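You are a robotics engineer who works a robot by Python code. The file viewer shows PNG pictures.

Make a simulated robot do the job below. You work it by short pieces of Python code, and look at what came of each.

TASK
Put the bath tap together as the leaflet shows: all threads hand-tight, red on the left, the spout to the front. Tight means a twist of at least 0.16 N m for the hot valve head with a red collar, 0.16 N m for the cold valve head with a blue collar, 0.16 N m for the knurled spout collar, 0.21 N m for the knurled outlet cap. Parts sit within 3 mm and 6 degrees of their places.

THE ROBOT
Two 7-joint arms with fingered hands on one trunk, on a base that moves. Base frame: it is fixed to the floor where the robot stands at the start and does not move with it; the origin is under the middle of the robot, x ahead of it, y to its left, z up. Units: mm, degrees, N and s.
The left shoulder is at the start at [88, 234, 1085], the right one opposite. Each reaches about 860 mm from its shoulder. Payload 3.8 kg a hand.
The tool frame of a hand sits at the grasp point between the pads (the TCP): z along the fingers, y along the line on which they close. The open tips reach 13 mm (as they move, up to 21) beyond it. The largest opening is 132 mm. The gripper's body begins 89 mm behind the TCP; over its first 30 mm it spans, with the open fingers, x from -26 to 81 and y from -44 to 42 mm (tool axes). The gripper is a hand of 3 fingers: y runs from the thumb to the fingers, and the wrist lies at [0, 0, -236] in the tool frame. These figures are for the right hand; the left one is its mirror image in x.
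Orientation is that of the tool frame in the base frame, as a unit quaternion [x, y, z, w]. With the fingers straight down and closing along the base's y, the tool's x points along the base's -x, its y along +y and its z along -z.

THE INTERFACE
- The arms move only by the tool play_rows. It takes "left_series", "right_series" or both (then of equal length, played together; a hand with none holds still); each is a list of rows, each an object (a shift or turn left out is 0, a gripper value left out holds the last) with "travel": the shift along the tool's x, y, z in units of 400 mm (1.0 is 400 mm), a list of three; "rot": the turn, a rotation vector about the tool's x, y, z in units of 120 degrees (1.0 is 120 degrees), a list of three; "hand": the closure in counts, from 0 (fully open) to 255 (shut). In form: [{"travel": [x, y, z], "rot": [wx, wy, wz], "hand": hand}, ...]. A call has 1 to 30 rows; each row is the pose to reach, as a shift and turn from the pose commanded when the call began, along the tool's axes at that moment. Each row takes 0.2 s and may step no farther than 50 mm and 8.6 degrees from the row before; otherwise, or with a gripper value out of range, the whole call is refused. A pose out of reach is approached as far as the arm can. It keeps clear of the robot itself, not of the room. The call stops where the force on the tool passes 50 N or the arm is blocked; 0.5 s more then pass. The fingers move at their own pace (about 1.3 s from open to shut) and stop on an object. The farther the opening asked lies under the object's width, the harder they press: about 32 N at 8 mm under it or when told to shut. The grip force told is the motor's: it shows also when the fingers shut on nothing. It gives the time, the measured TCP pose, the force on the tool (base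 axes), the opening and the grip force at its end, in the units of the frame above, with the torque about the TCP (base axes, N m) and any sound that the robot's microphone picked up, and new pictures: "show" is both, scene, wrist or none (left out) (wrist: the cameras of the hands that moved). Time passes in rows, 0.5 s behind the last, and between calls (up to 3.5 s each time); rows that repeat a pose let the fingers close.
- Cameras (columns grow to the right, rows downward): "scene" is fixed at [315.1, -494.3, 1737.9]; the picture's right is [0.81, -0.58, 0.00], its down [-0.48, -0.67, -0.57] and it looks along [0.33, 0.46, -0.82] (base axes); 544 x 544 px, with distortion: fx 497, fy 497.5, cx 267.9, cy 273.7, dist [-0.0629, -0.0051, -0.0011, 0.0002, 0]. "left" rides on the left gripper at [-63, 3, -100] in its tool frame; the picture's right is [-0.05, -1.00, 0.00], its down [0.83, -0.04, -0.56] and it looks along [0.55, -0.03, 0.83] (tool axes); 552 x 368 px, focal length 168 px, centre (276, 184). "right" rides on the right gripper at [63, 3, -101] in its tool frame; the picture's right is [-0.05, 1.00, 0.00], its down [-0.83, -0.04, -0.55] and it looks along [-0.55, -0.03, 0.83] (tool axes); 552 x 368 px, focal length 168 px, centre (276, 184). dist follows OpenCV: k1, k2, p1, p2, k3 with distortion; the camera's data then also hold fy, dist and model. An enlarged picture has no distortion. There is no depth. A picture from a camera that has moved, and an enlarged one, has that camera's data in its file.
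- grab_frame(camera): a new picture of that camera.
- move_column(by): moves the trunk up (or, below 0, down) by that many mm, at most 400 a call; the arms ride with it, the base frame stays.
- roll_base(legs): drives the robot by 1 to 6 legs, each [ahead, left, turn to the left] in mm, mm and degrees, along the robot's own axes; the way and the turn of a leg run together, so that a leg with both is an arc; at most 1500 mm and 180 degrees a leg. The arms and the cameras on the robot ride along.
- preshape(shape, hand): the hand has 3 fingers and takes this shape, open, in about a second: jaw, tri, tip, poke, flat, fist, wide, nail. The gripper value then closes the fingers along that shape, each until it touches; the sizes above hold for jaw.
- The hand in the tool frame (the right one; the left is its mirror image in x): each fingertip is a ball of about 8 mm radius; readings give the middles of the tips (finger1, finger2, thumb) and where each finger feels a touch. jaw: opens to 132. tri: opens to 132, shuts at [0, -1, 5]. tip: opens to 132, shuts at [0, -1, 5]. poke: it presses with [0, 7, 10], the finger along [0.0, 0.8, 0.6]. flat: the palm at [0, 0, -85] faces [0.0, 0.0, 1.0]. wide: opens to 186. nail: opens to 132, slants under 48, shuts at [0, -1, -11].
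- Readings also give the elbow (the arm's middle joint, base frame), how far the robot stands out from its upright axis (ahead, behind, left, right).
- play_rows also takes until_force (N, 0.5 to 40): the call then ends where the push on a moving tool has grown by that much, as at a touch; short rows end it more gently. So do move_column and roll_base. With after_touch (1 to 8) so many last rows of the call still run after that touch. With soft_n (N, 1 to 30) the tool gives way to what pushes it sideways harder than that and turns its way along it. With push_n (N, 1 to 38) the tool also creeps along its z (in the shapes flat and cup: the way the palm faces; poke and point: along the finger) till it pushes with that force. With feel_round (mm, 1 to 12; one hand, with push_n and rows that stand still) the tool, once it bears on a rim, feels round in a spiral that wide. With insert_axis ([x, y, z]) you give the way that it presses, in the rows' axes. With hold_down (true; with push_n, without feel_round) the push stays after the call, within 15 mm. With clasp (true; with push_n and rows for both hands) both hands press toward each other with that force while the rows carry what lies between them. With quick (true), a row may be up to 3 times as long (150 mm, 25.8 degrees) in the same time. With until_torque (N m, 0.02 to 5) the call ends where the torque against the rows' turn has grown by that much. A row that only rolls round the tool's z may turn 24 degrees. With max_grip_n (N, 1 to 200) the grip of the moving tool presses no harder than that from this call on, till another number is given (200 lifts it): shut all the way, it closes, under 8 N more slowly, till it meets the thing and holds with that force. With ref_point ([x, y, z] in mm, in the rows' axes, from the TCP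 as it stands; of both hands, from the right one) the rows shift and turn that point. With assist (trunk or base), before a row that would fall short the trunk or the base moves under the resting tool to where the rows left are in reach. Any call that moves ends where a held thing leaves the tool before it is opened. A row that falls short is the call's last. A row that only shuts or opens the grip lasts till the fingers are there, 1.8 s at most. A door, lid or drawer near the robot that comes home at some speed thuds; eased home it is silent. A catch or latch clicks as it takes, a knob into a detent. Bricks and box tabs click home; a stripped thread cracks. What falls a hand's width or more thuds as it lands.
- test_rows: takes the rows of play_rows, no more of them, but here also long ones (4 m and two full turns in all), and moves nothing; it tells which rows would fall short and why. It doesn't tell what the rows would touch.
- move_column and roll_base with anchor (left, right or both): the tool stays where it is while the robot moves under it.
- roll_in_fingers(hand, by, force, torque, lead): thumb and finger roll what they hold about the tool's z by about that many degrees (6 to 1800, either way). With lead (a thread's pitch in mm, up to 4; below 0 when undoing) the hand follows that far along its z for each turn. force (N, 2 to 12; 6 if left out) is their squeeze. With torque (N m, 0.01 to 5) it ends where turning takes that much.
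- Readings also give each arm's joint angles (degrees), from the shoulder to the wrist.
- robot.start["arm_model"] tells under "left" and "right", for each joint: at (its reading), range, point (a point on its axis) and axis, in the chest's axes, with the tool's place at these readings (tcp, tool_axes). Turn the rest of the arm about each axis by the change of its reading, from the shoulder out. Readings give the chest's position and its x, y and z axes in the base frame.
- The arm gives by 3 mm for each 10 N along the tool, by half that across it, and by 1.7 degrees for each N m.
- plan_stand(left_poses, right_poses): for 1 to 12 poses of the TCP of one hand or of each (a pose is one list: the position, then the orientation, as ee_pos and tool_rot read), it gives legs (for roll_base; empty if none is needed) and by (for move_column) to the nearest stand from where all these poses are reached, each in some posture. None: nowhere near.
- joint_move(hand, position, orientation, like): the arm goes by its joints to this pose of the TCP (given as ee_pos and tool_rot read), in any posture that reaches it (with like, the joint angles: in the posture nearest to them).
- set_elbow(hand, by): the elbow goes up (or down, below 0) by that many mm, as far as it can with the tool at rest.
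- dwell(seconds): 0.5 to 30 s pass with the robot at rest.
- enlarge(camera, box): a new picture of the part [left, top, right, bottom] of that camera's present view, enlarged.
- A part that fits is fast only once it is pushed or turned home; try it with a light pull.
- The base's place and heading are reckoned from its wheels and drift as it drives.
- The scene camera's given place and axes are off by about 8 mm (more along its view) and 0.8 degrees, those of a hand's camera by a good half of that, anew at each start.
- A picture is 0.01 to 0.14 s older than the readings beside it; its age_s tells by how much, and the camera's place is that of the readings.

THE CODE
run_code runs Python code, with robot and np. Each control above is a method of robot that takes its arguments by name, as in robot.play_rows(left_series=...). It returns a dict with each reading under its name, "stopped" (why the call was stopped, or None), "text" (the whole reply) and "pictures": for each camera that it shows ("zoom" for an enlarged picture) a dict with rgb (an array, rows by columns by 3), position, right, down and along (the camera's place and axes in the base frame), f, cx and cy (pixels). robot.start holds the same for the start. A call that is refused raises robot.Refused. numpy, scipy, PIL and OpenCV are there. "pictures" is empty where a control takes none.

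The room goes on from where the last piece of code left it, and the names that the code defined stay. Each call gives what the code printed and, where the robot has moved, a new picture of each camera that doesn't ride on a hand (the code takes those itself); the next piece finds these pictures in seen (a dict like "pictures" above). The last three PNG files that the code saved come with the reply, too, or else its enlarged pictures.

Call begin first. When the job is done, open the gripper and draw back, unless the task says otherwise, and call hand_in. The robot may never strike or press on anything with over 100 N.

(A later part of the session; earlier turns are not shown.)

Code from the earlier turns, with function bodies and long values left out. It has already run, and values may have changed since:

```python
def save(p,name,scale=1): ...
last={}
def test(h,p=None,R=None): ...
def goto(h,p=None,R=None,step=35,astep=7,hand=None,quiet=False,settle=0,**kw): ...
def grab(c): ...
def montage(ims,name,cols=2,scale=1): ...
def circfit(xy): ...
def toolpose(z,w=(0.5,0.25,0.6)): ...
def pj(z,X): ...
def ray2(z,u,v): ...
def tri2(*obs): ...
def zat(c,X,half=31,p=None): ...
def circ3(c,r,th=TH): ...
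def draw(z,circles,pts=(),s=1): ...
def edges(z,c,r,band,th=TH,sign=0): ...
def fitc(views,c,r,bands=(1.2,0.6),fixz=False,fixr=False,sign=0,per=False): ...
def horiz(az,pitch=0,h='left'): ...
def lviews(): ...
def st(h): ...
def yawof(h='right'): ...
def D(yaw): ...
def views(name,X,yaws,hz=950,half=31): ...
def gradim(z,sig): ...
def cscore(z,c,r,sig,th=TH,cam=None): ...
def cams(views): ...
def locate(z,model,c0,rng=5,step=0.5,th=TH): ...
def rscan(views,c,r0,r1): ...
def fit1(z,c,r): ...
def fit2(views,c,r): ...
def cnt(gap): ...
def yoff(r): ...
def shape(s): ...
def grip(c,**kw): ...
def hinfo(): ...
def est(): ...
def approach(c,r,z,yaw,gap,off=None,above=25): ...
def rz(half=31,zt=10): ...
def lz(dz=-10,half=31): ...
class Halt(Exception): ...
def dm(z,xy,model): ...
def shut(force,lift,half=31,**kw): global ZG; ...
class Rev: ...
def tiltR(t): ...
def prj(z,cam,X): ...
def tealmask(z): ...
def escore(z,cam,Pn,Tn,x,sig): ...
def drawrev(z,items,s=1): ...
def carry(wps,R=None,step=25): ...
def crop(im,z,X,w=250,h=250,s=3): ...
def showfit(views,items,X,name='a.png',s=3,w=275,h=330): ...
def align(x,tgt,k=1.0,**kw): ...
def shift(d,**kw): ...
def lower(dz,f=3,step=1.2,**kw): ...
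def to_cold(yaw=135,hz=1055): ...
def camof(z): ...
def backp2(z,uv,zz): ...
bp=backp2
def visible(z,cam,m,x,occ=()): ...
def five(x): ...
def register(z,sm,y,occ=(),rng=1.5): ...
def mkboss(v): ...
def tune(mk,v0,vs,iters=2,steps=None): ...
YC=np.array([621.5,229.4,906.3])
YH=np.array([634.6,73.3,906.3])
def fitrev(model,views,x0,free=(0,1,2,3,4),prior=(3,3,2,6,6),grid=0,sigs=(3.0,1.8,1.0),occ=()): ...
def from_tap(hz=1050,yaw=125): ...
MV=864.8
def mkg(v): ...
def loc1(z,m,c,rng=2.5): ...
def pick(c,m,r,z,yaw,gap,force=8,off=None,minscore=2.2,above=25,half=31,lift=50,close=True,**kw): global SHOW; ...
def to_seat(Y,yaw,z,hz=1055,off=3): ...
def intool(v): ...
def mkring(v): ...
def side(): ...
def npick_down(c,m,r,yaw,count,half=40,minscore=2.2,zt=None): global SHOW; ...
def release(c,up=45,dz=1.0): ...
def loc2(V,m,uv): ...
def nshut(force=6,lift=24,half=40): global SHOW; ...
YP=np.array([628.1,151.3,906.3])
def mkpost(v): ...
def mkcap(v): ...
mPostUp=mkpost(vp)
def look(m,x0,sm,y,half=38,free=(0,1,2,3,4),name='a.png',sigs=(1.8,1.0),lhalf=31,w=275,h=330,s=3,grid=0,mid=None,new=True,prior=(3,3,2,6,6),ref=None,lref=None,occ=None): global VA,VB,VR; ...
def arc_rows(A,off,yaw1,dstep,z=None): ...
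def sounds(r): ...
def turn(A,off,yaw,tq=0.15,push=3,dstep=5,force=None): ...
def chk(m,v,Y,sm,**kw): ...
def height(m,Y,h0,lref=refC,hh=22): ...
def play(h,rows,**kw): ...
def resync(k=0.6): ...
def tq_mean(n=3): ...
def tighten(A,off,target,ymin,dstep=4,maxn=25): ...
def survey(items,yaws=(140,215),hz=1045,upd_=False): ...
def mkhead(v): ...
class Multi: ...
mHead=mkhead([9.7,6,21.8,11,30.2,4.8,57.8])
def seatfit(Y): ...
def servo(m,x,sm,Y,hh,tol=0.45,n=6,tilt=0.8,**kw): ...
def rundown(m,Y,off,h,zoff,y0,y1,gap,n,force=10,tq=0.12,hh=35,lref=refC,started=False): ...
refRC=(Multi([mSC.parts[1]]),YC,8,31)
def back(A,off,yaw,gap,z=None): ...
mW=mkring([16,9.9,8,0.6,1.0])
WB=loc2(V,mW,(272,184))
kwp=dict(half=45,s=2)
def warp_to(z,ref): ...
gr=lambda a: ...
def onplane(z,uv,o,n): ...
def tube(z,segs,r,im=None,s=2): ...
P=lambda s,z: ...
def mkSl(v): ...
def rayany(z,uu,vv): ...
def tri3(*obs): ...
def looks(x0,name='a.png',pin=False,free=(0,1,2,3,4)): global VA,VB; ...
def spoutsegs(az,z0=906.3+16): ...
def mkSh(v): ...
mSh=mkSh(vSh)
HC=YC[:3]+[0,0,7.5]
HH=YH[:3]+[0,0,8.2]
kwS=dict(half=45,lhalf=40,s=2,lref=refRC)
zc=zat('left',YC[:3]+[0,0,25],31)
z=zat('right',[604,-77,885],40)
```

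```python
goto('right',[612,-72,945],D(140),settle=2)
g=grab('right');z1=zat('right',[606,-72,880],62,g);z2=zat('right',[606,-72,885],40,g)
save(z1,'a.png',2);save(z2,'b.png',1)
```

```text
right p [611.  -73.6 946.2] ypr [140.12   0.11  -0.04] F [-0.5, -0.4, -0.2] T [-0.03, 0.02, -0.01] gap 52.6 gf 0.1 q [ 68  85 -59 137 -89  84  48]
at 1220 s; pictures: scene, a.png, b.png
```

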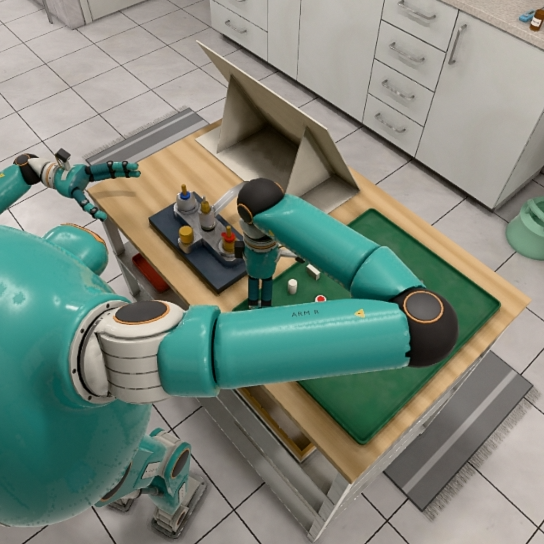

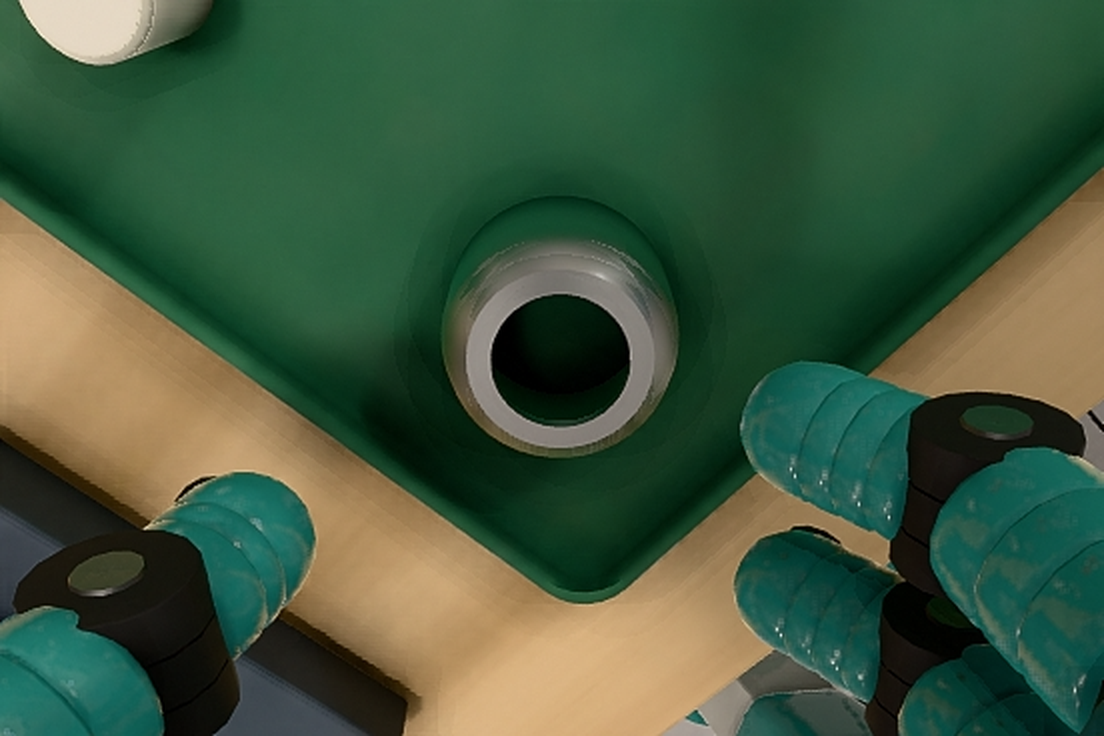

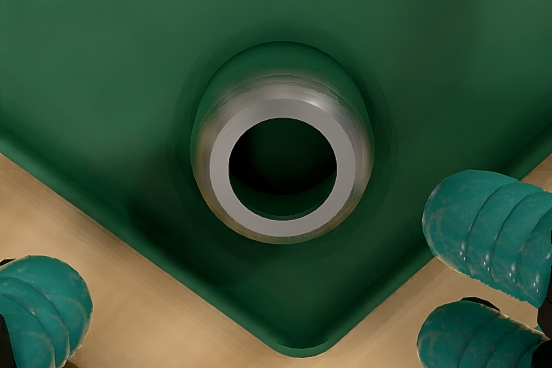

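```python
SA=loc2([z2],mSh,(282,168));print(SA)
rimA=bp(z1,np.array([(0,200),(545,595)])/2,874)[:,:2];rimB=bp(z1,np.array([(620,592),(1104,168)])/2,874)[:,:2];print(rimA,rimB)
def dl(p,L):
    d=L[1]-L[0];d/=np.linalg.norm(d);return abs(d[0]*(p-L[0])[1]-d[1]*(p-L[0])[0])
print('centre to outer rim edges',dl(SA[:2],rimA),dl(SA[:2],rimB))
for yaw in (125,140,150,160,170,200,230):
    R=D(yaw);pts=[SA[:2]+R.apply([a,b,0])[:2] for a,b in ((12,33),(-12,33),(0,-35))]
    print(yaw,[round(min(dl(p,rimA),dl(p,rimB)),1) for p in pts])
```

```text
[(array([609.05, -76.59]), 4.6)]
[609.05 -76.59 864.8 ]
[[688.01 -23.59]
 [567.9  -34.74]] [[ 557.66  -46.83]
 [ 568.01 -160.52]]
centre to outer rim edges 45.474683763813594 48.481534528356605
125 [np.float64(25.8), np.float64(13.9), np.float64(28.1)]
140 [np.float64(33.5), np.float64(16.6), np.float64(20.9)]
150 [np.float64(39.3), np.float64(19.7), np.float64(16.9)]
160 [np.float64(45.3), np.float64(23.6), np.float64(13.8)]
170 [np.float64(51.4), np.float64(28.2), np.float64(11.7)]
200 [np.float64(68.5), np.float64(45.3), np.float64(11.6)]
230 [np.float64(60.5), np.float64(63.2), np.float64(20.6)]
at 1220 s; pictures: none, as the robot has not moved
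```

```python
pick(SA,mSh,20.5,883,145,49,force=8,half=36,lift=45,off=1.2)
```

```text
hover [-0.15  0.98] 4.4
 down [ 0.78 -0.31] 4.1 in tool [ 0.53  0.46 17.49]
right p [610.1 -76.  882.4] ypr [144.98   0.11  -0.03] F [-0.2, 0.0, 0.3] T [0.01, 0.01, -0.01] gap 34.3 gf 4.8 q [  61   81  -64  136 -100   80   44] 
  tips [[12.3, 25.7, 4.3], [-12.0, 23.7, 5.3], [0.3, -26.7, 4.0]] touch ['right_touch: [[9.3, 19.1, 4.7], [-7.5, 18.4, 4.9], [1.3, -19.0, 3.0]]'] gap 34.3 gf 4.8
  tips [[12.3, 25.7, 4.3], [-12.0, 23.7, 5.3], [0.7, -24.7, 3.4]] touch ['right_touch: [[7.8, 20.0, 4.5], [-7.8, 18.0, 4.5], [1.9, -19.0, 3.3]]'] gap 32.2 gf 8.0
at 1226 s; pictures: scene, a.png
```

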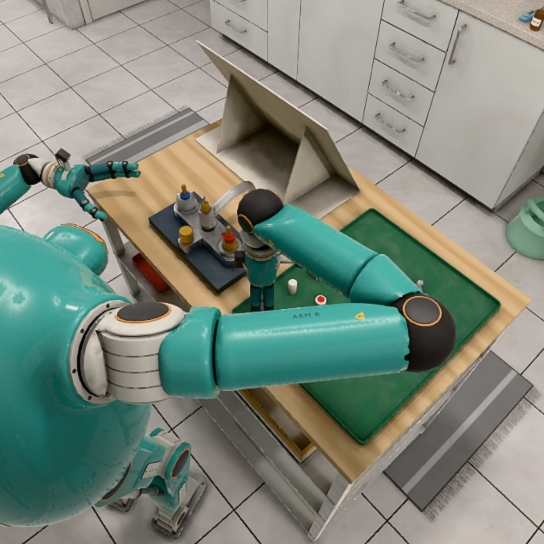

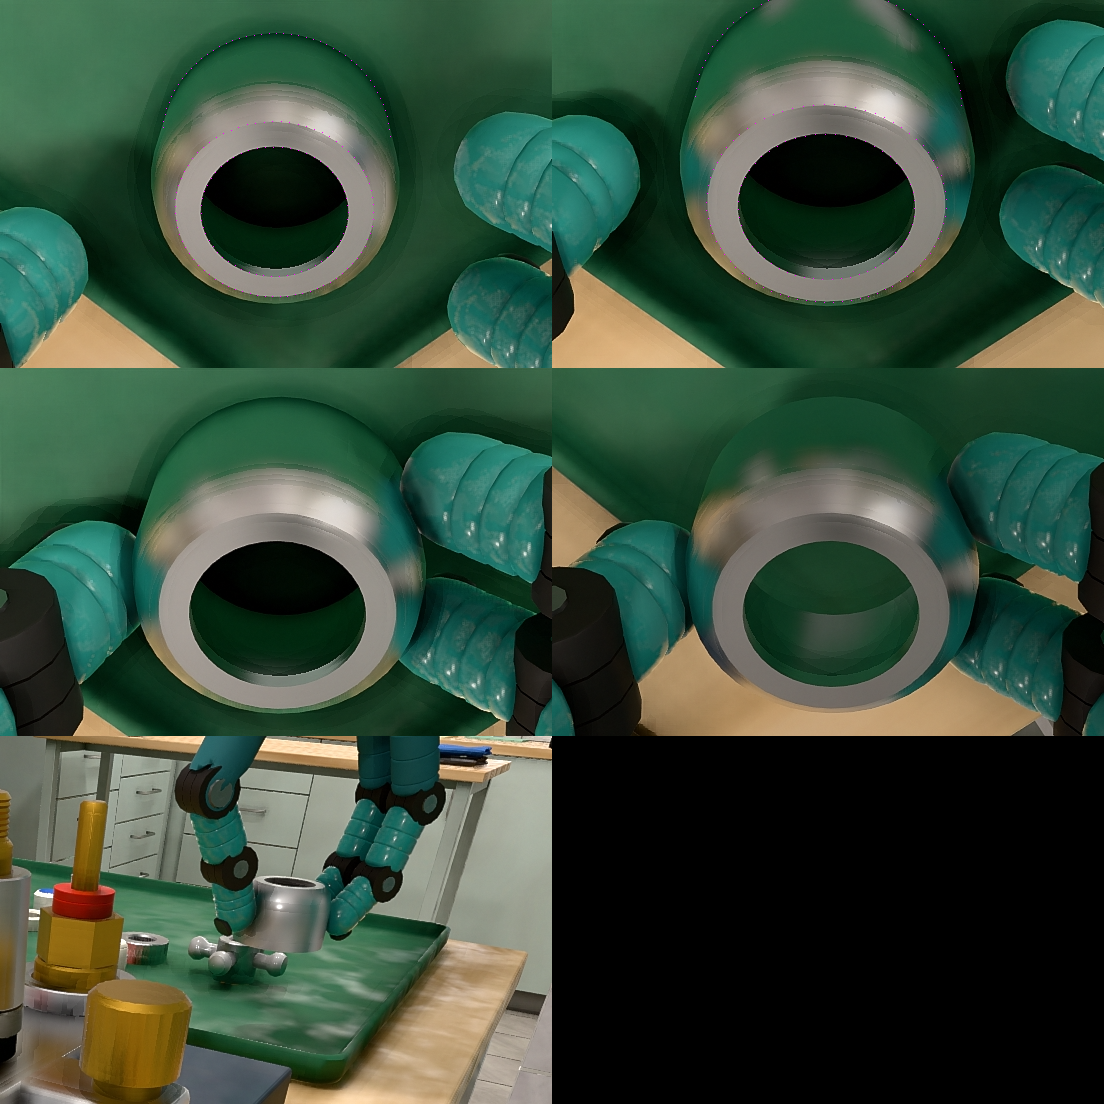

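```python
to_seat(YH,125,998,off=0.8)
x=look(mSh,intool([0.,0.5,18]),mHead,HH,half=45,lhalf=31,s=2)
print(VB['dcam'])
x=servo(mSh,x,mHead,HH,28,tol=0.55,n=3,half=45,lhalf=31,s=2,lref=refRC)
```

```text
right p [636.1  73.  998.3] ypr [124.87  -0.25   0.26] F [-0.3, -0.1, -1.1] T [0.02, -0.01, -0.01] gap 32.4 gf 8.1 q [ 86  59 -62 114 -85  95  69] 
  tips [[12.3, 25.7, 4.3], [-12.0, 23.7, 5.3], [0.7, -24.7, 3.4]] touch ['right_touch: [[7.8, 20.0, 4.8], [-8.2, 18.1, 5.1], [1.0, -18.8, 4.0]]'] gap 32.4 gf 8.1
part [635.6   71.76 980.09  -0.16   0.08] [3.4, 3.4] in tool [ 0.56  0.42 18.02] | reg [([-0.06, 0.59], 2.5), ([-0.03, -0.69], 4.1)] | d [ 1.   -1.54 65.59]
[ 0.08 -0.08  0.68]
part [634.44  73.48 941.59  -0.36   0.27] [4.2, 3.4] in tool [ 0.49  0.47 18.22] | reg [([-0.2, 1.16], 3.5), ([-0.04, -0.95], 2.7)] | d [-0.16  0.18 27.09]
at 1235 s; pictures: scene, a.png
```

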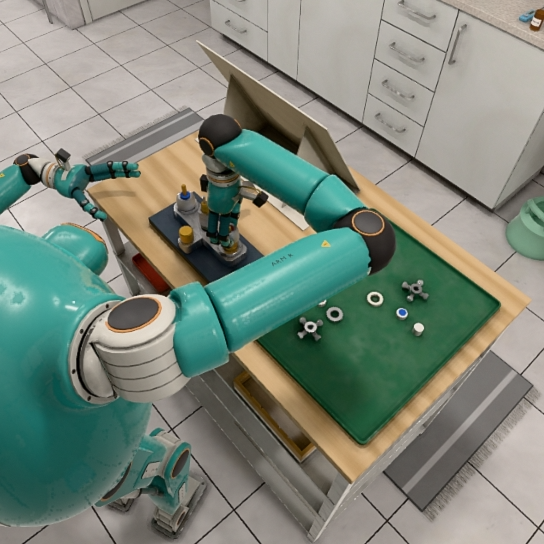

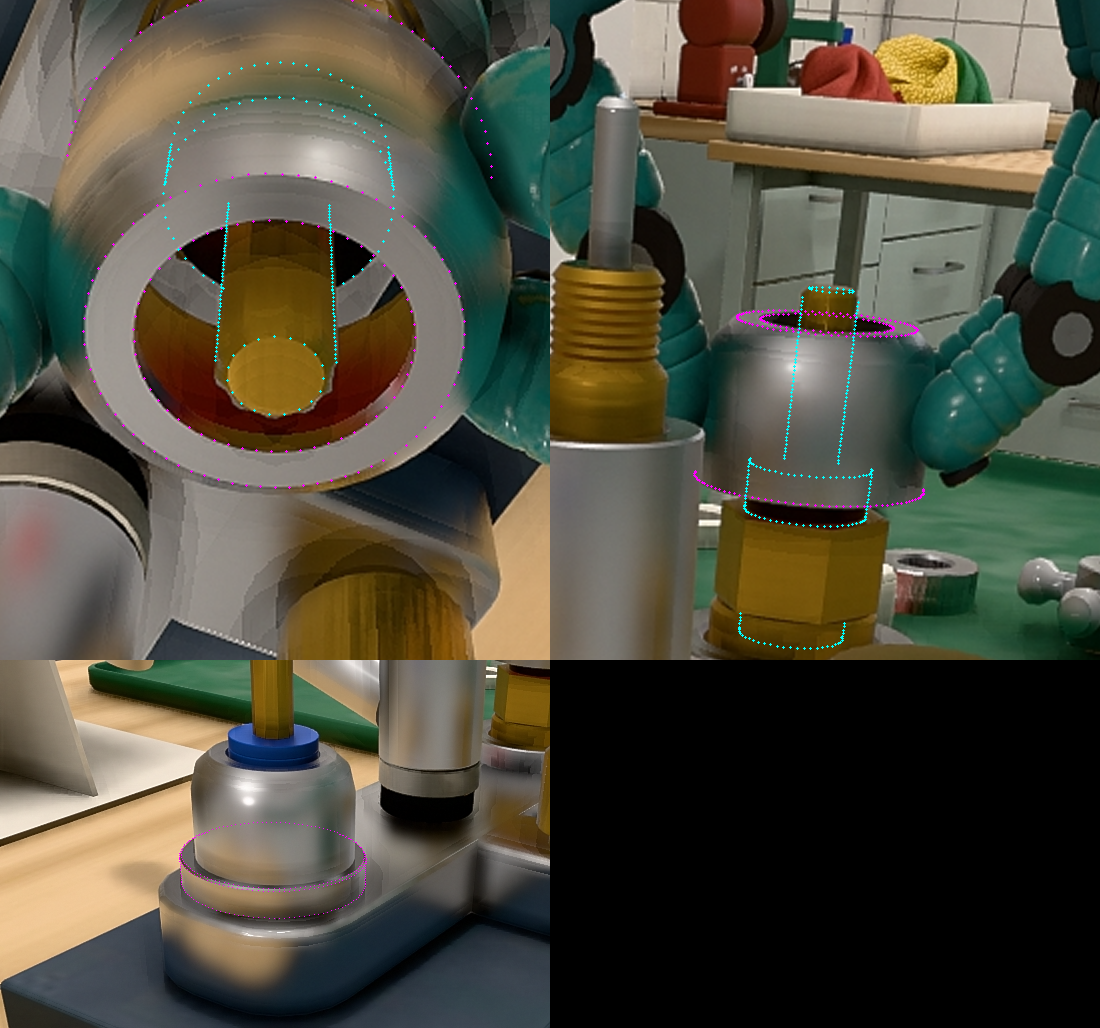

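```python
r=lower(15,2.5,step=1.2)
kwS=dict(half=45,lhalf=31,s=2,lref=refRC)
x=look(mSh,intool([0.5,0.5,18.2]),mHead,HH,**kwS)
if not r['stopped'] and np.linalg.norm(x[:2]-HH[:2])<0.9:
    r=lower(15,3,step=1.0)
    x=look(mSh,intool([0.5,0.5,18.2]),mHead,HH,**kwS)
```

```text
right p [635.8  77.2 945.2] ypr [124.87  -0.2    0.11] F [-0.8, 0.1, -0.8] T [0.0, -0.02, -0.05] gap 32.4 gf 7.9 q [ 80  57 -66 114 -92  91  69] 
 went down 15.4
  tips [[11.5, 24.4, 6.7], [-12.0, 23.7, 5.3], [0.7, -24.7, 3.4]] touch ['right_touch: [[7.7, 19.1, 4.4], [-7.6, 18.5, 5.2], [0.9, -17.4, 4.0]]'] gap 32.4 gf 7.9
part [634.18  73.94 926.61   0.8    0.16] [4.7, 3.5] in tool [ 0.29  0.71 18.22] | reg [([-1.01, 0.67], 3.7), ([-0.02, -0.97], 2.7)] | d [-0.42  0.64 12.11]
right p [635.7  76.1 932.6] ypr [124.87  -0.25   0.26] F [-0.3, -0.6, 2.1] T [-0.05, 0.01, -0.03] gap 32.7 gf 8.5 q [ 79  56 -66 114 -93  90  69] stopped in row 17 (right hand): the force on the tool changed by as much as was asked; the commanded pose now 
 went down 13.0
  tips [[11.5, 24.4, 6.7], [-12.6, 22.8, 5.3], [0.7, -24.7, 3.4]] touch ['right_touch: [[7.8, 19.9, 6.6], [-7.8, 17.9, 5.4], [1.0, -19.4, 3.7]]'] gap 32.7 gf 8.5
part [634.42  74.24 914.56   0.03   0.39] [3.6, 2.8] in tool [ 0.48  0.55 17.74] | reg [([-1.34, 0.16], 3.6), ([0.06, -0.94], 2.8)] | d [-0.18  0.94  0.06]
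at 1242 s; pictures: scene, a.png
```

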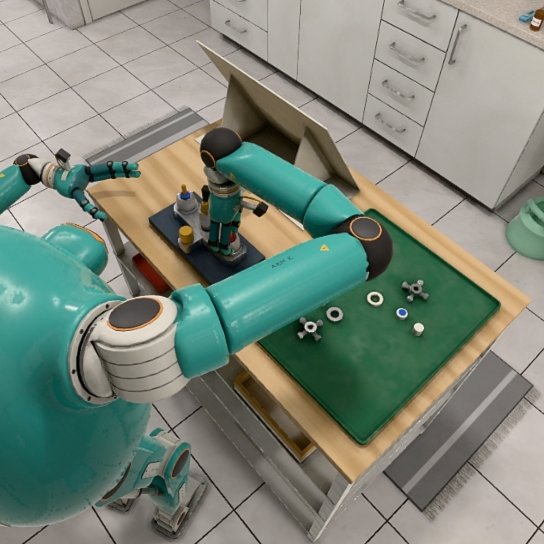

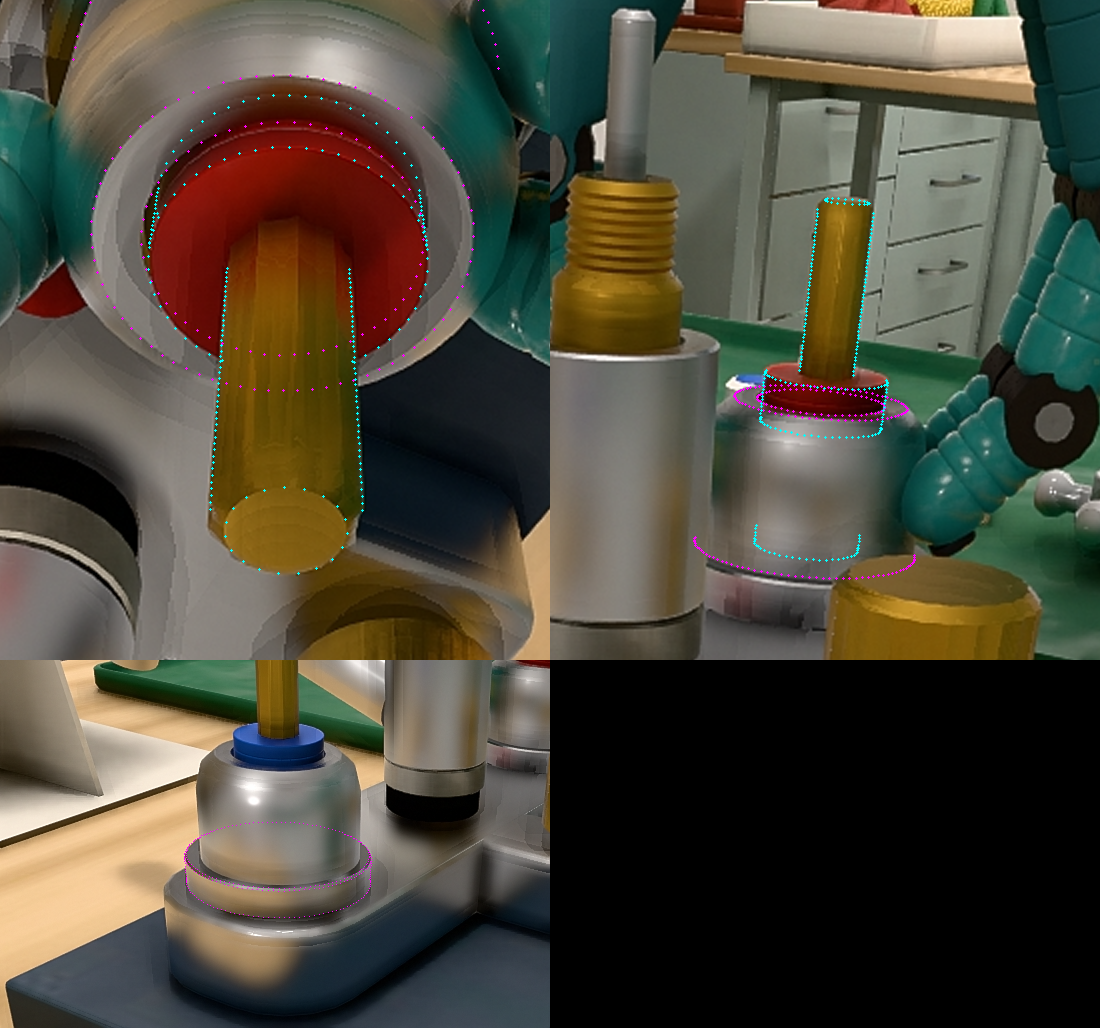

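```python
release(cnt(50),up=65,dz=0.3)
zc=zat('left',YP[:3]+[0,0,35],60)
from_tap(1050,125)
goto('right',[814,-185.6,930],D(125),quiet=True)
npick_down(WB,mW,16,125,187,half=31)
save(zc,'b.png',2)
```

```text
tips [[12.1, 34.1, 6.0], [-11.7, 33.9, 4.5], [-0.9, -34.8, 4.4]] touch [] gap 51.9 gf 0.1
 hover [-0.27 -0.37] 4.8 in tool [ 0.03  1.66 20.08]
right p [ 816.3 -185.1  861.9] ypr [124.82   0.15   0.05] F [-0.5, -0.1, 2.2] T [-0.02, 0.02, 0.03] gap 35.8 gf 0.0 q [ 56  85 -62  94 -89  73  17] 
 went down 23.0
  tips [[12.0, 24.2, -10.7], [-12.1, 25.2, -10.9], [-0.3, -27.4, -11.8]] touch ['right_touch: [-, [-14.1, 21.2, -2.9], [0.2, -27.5, -2.7]]'] gap 35.8 gf 0.0
 down [ 0.66 -0.36] 4.5 in tool [ 0.23  1.64 -3.31]
at 1261 s; pictures: scene, a.png, b.png
```

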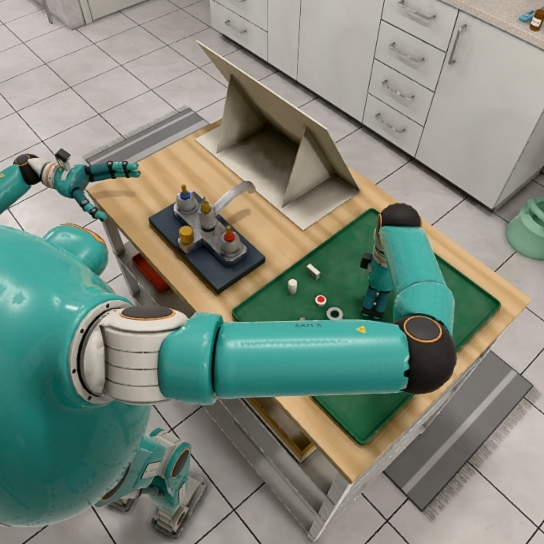

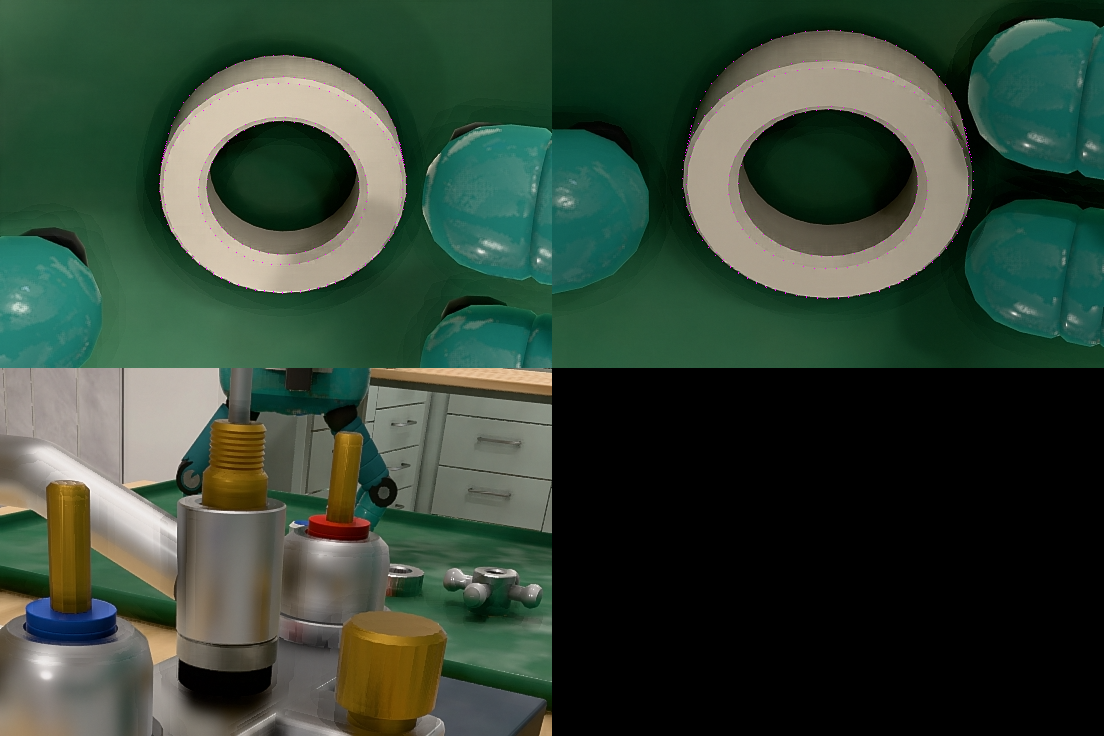

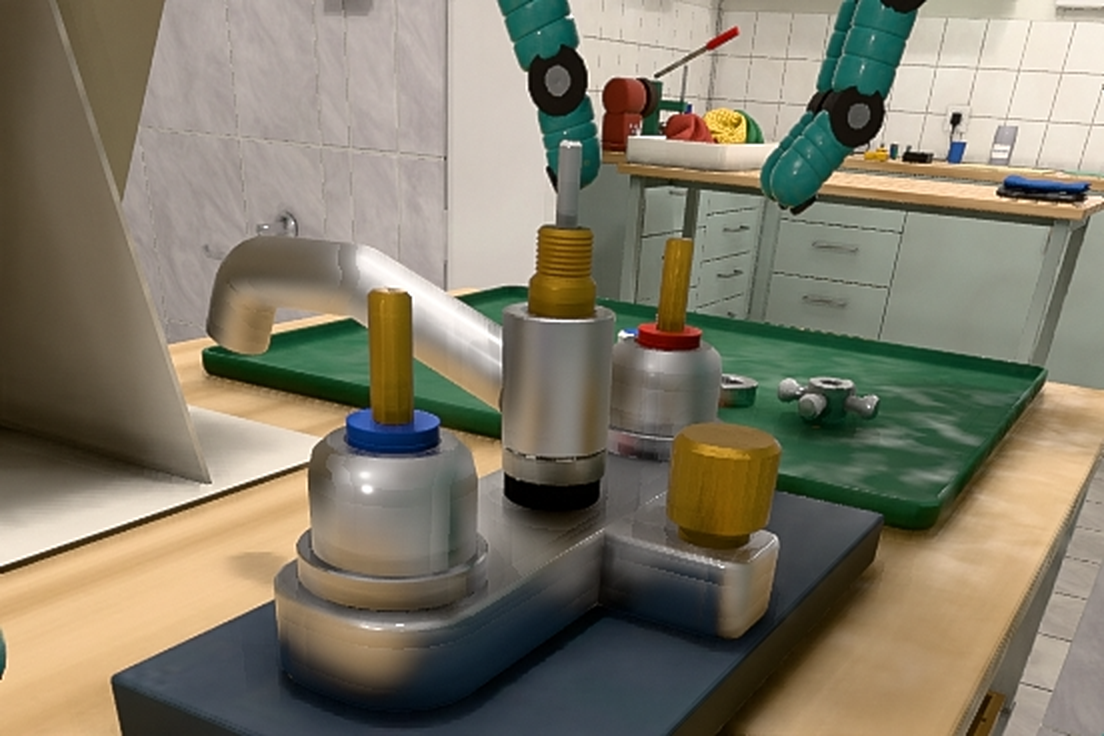

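```python
nshut(6,24,31)
assert 20<last['right_finger_gap']<34
to_seat(YP,150,1008,off=1)
x=look(mW,intool([-0.7,0.5,-2]),mPostUp,YP,name='b.png',**kwp)
```

```text
right p [ 816.4 -185.   861.9] ypr [124.82   0.     0.  ] F [-0.3, -0.8, 4.7] T [-0.01, 0.07, 0.02] gap 35.6 gf 0.0 q [ 56  85 -62  93 -89  73  16] 
right p [ 816.  -185.1  862.1] ypr [124.82   0.     0.  ] F [-0.7, -0.6, 3.6] T [-0.02, 0.01, 0.02] gap 26.8 gf 4.3 q [ 57  85 -62  94 -89  73  17] 
  tips [[11.8, 19.6, -11.2], [-11.4, 19.3, -11.9], [0.2, -22.5, -12.9]] touch ['right_touch: [[10.3, 15.5, -5.7], [-11.2, 14.5, -6.7], [-1.5, -18.4, -8.2]]'] gap 26.8 gf 4.3
  tips [[12.1, 19.0, -11.3], [-11.9, 19.2, -10.9], [-0.1, -22.4, -12.0]] touch ['right_touch: [[9.5, 13.6, -8.4], [-8.7, 13.6, -10.4], [-1.6, -16.1, -10.8]]'] gap 23.9 gf 5.9
right p [ 628.7  151.6 1009.3] ypr [149.87  -0.03  -0.11] F [-0.5, -0.2, 0.1] T [-0.02, -0.02, 0.0] gap 23.9 gf 4.2 q [ 93  46 -66 102 -86  95  45] 
  tips [[12.1, 19.0, -11.3], [-12.2, 19.9, -10.8], [0.1, -23.0, -11.5]] touch ['right_touch: [[8.1, 12.8, -7.7], [-7.7, 13.8, -10.2], [-1.4, -16.1, -8.1]]'] gap 23.9 gf 4.2
part [ 627.24  151.41 1011.59   -3.37    1.92] [3.4, 2.9] in tool [-0.09 -0.1  -2.27] | reg [([-0.85, -0.6], 2.1), ([0.15, -1.38], 2.8)] | d [ -0.86   0.11 105.29]
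at 1272 s; pictures: scene, a.png, b.png
```

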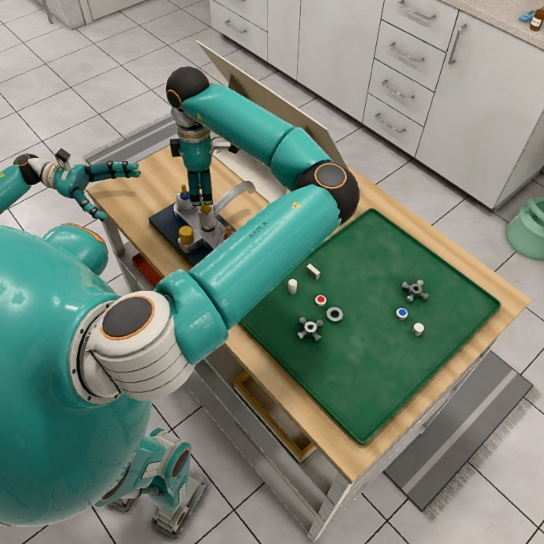

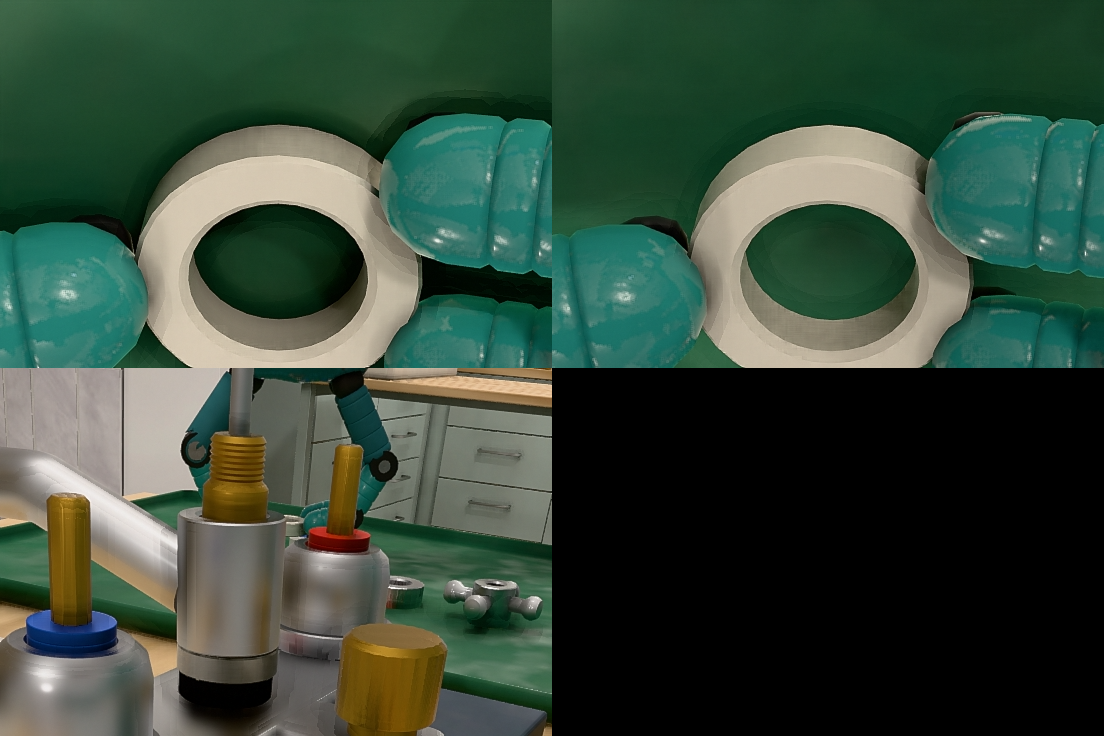

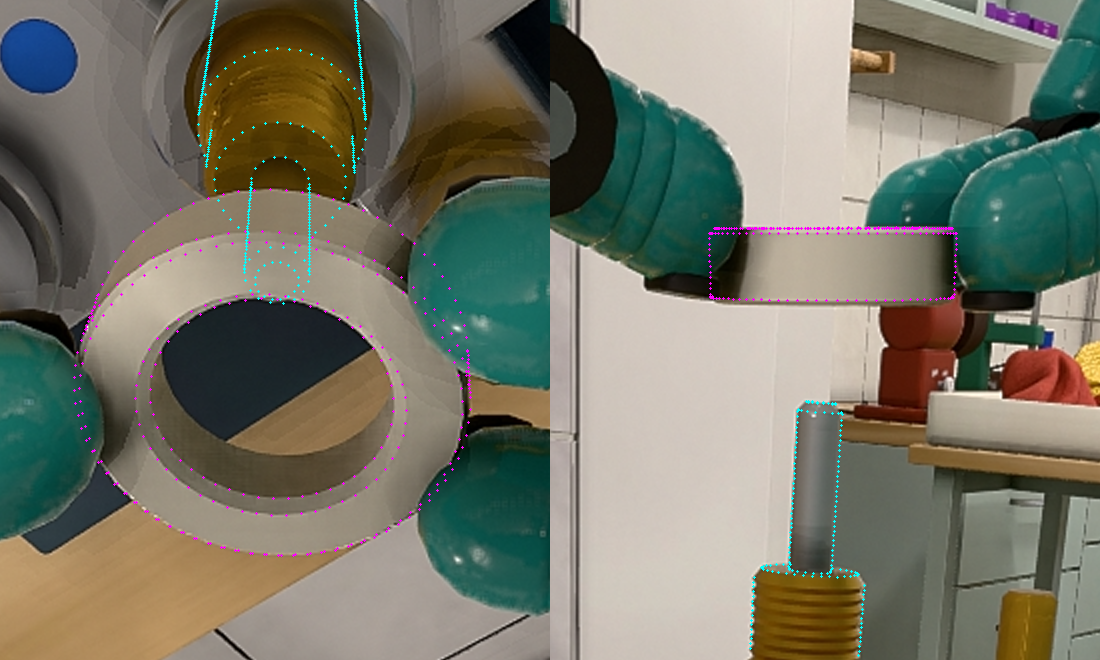

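```python
x=servo(mW,x,mPostUp,YP,80,tol=0.6,n=3,**kwp)
x=servo(mW,x,mPostUp,YP,65,tol=0.5,n=3,**kwp)
st('right')
```

```text
part [628.48 151.99 985.21   1.57   0.29] [3.3, 3.3] in tool [-0.74  0.13 -1.34] | reg [([-0.08, -0.22], 2.5), ([0.13, -1.32], 3.0)] | d [ 0.38  0.69 78.91]
part [627.16 151.44 986.26   0.37  -0.17] [3.4, 2.8] in tool [-0.65  0.08 -1.5 ] | reg [([-0.61, -0.02], 2.6), ([0.18, -1.3], 2.8)] | d [-0.94  0.14 79.96]
part [628.51 151.78 986.32   0.15  -0.1 ] [3.6, 3.0] in tool [-0.4   0.17 -1.92] | reg [([-0.22, -0.09], 2.6), ([0.11, -1.38], 2.8)] | d [ 0.41  0.48 80.02]
part [626.87 150.99 969.69   3.94   3.57] [3.0, 2.8] in tool [-1.71 -0.17 -0.39] | reg [([-0.64, 0.2], 2.3), ([0.22, -1.35], 2.9)] | d [-1.23 -0.31 63.39]
part [628.57 151.25 971.78  -3.    -2.87] [4.1, 3.3] in tool [-0.72  0.11 -1.42] | reg [([-0.76, 0.47], 2.4), ([0.24, -1.25], 2.8)] | d [ 0.47 -0.05 65.48]
right p [628.6 152.9 971. ] ypr [149.92   4.88  -0.84] F [0.0, -0.8, 0.0] T [-0.04, 0.02, -0.01] gap 24.0 gf 4.1 q [ 91  44 -70 103 -93  94  48]
at 1278 s; pictures: scene, a.png
```

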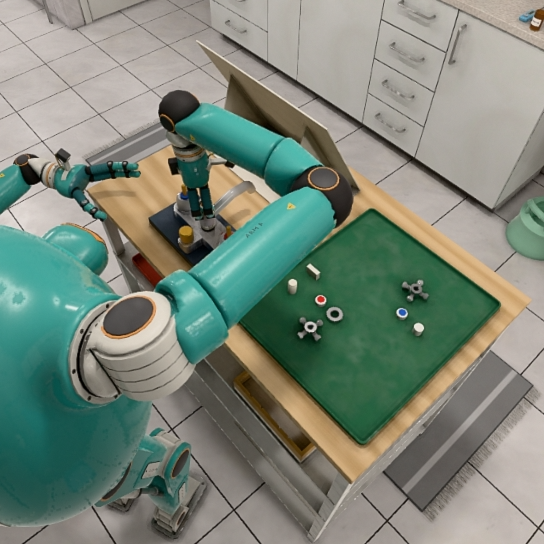

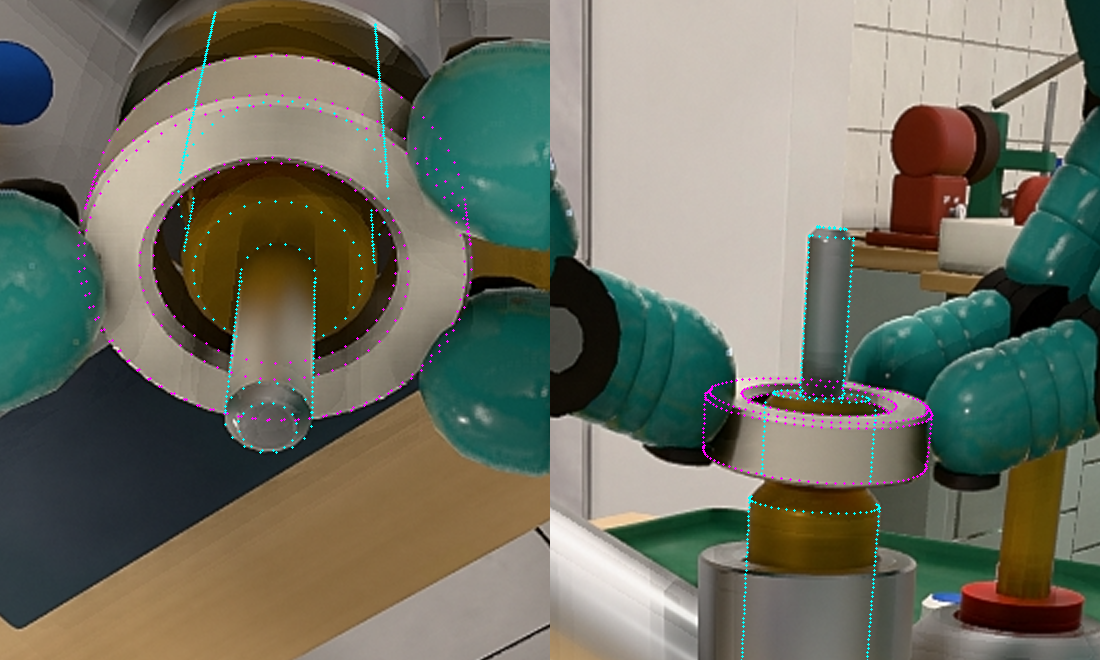

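```python
align(x,YP[:3]+[0,0,65],1.0,until_force=3.5)
x=look(mW,np.r_[YP[:3]+[0,0,65],0,0],mPostUp,YP,**kwp)
if np.linalg.norm(x[:2]-YP[:2])>0.7: shift(np.r_[0.6*(YP[:2]-x[:2]),0])
if np.linalg.norm(x[3:5])<2.5:
    r=lower(15,2.5,step=1.0)
    x=look(mW,np.r_[YP[:3]+[0,0,53],0,0],mPostUp,YP,**kwp)
```

```text
part [628.44 150.89 971.26   0.35   0.17] [3.6, 3.0] in tool [-0.69  0.16 -1.53] | reg [([-1.0, 0.92], 2.2), ([0.23, -1.24], 2.9)] | d [ 0.34 -0.41 64.96]
right p [628.1 151.7 957.1] ypr [149.97   0.74  -2.1 ] F [0.8, 0.4, 1.8] T [-0.01, 0.03, -0.01] gap 23.8 gf 5.0 q [ 88  46 -69 104 -93  90  47] stopped in row 16 (right hand): the force on the tool changed by as much as was asked; the commanded pose now 
 went down 12.7
  tips [[12.3, 19.5, -11.0], [-11.8, 18.7, -11.0], [-0.1, -23.5, -11.7]] touch ['right_touch: [[7.9, 13.3, -6.6], [-8.3, 14.7, -10.4], [-2.3, -17.0, -10.4]]'] gap 23.8 gf 5.0
part [627.32 151.73 959.38  -0.37   2.4 ] [3.9, 3.4] in tool [-0.61 -0.19 -2.52] | reg [([-0.2, -0.18], 2.6), ([0.18, -1.25], 2.8)] | d [-0.78  0.43 53.08]
at 1282 s; pictures: scene, a.png
```

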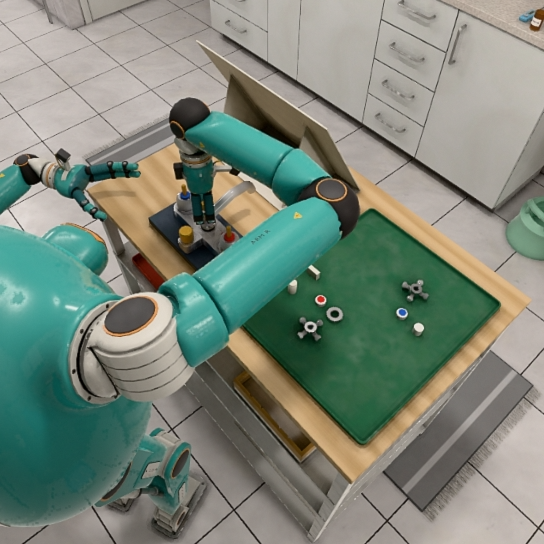

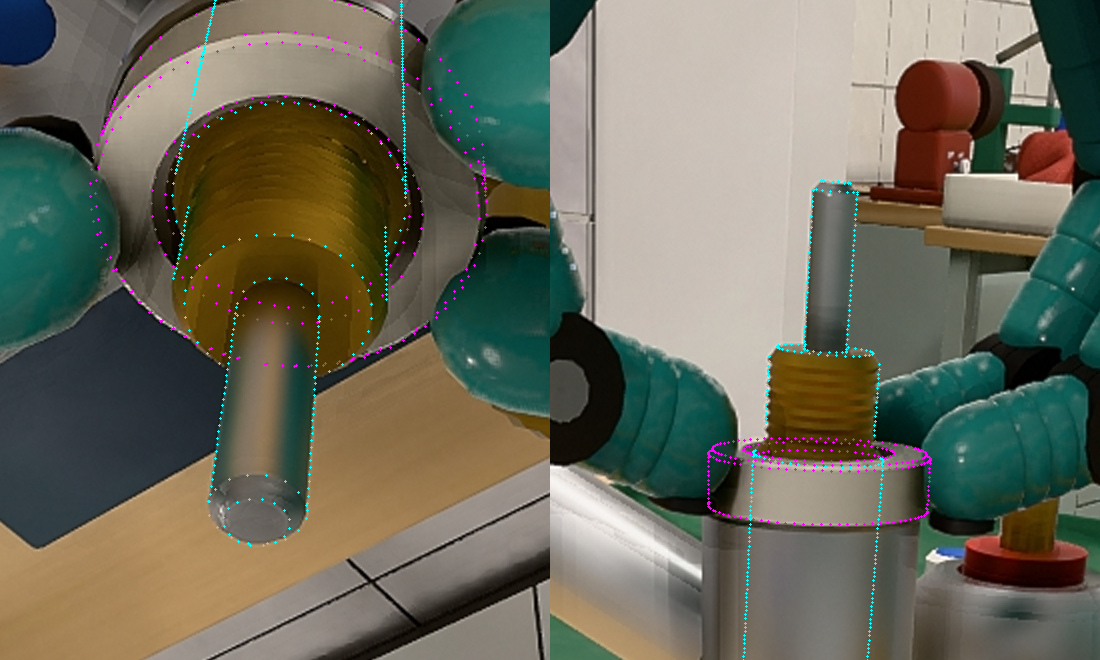

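```python
shift([0,0,0.3],settle=0);grip(187);play('right',[{'hand':187}]);hinfo()
shift([0,0,55],until_force=4)
zc=zat('left',YP[:3]+[0,0,50],31)
from_tap(1050,125);shape('tip');grip(cnt(70))
VC=views('collar',[723,-166,872],[20,170],hz=925,half=31)
montage(VC+[zc,zat('left',[723,-166,872],12)],'a.png',2)
```

```text
tips [[12.4, 25.7, -10.7], [-11.8, 25.1, -10.1], [-0.8, -27.7, -12.2]] touch [] gap 34.6 gf 0.1
at 1303 s; pictures: scene, a.png
```

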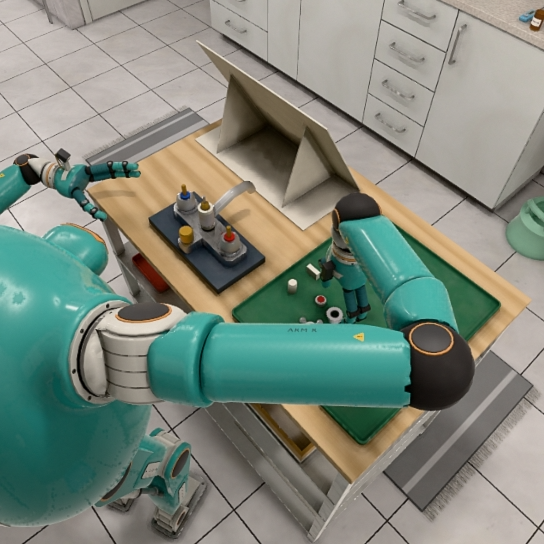

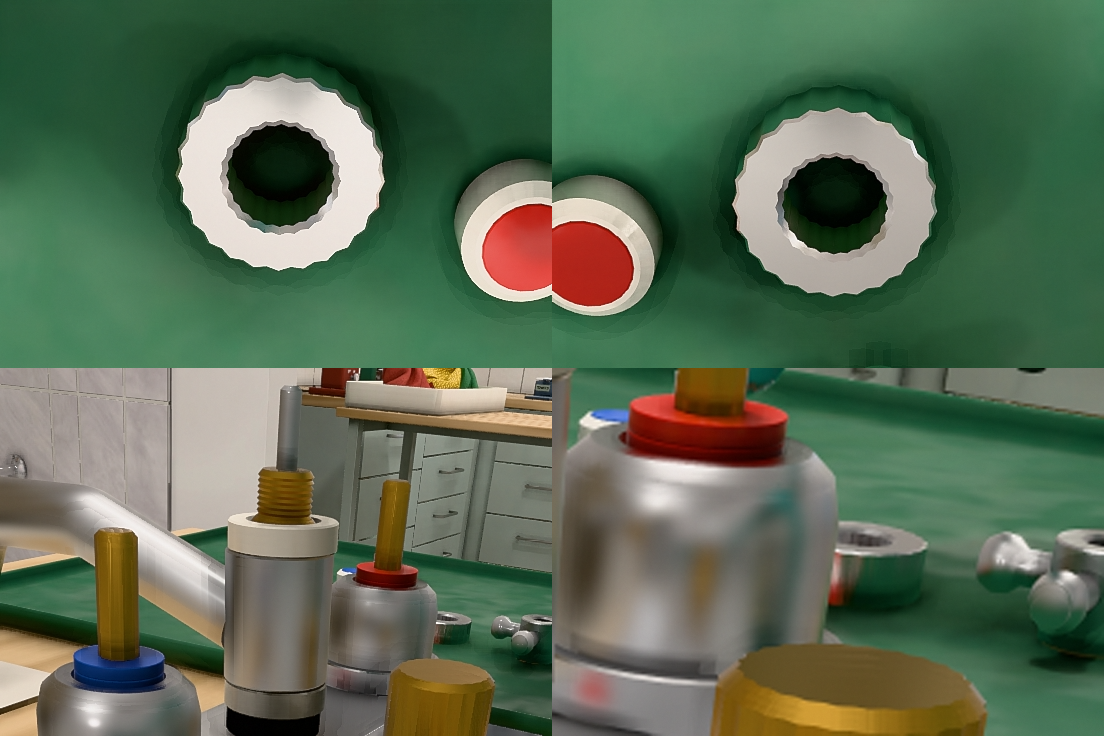

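```python
c,e=tri2((VC[0],280,173),(VC[1],835-552,202));print(c,e)
f1=fit2(VC,c,16.3);print(f1)
c=f1[0]
for z in VC: print(rscan([z],np.r_[fit1(z,c,f1[1])[0][:2],c[2]],6,20))
CO=np.r_[c[:2],MV]
vCo=tune(mkring,[16.6,8.5,c[2]-MV,0.6,1.0],[(z,CO) for z in VC],iters=2);mCo=mkring(vCo)
montage([drawrev(z,[(mCo,CO)],2) for z in VC],'a.png',1)
```

```text
[ 720.43 -166.48  873.29] [0.03, 0.03]
(array([ 720.4 , -166.43,  875.34]), 16.07, [0.01, 0.01], [4.8, 4.6])
[(8.4, 5.38), (9.4, 3.29), (16.1, 4.7)]
[(8.4, 5.36), (9.4, 2.21), (16.1, 4.61)]
[16.2   8.4  10.74  0.4   1.  ] 3.9440267145081096
[16.1   8.4  10.84  0.3   1.  ] 4.018043373225689
at 1303 s; pictures: a.png
```

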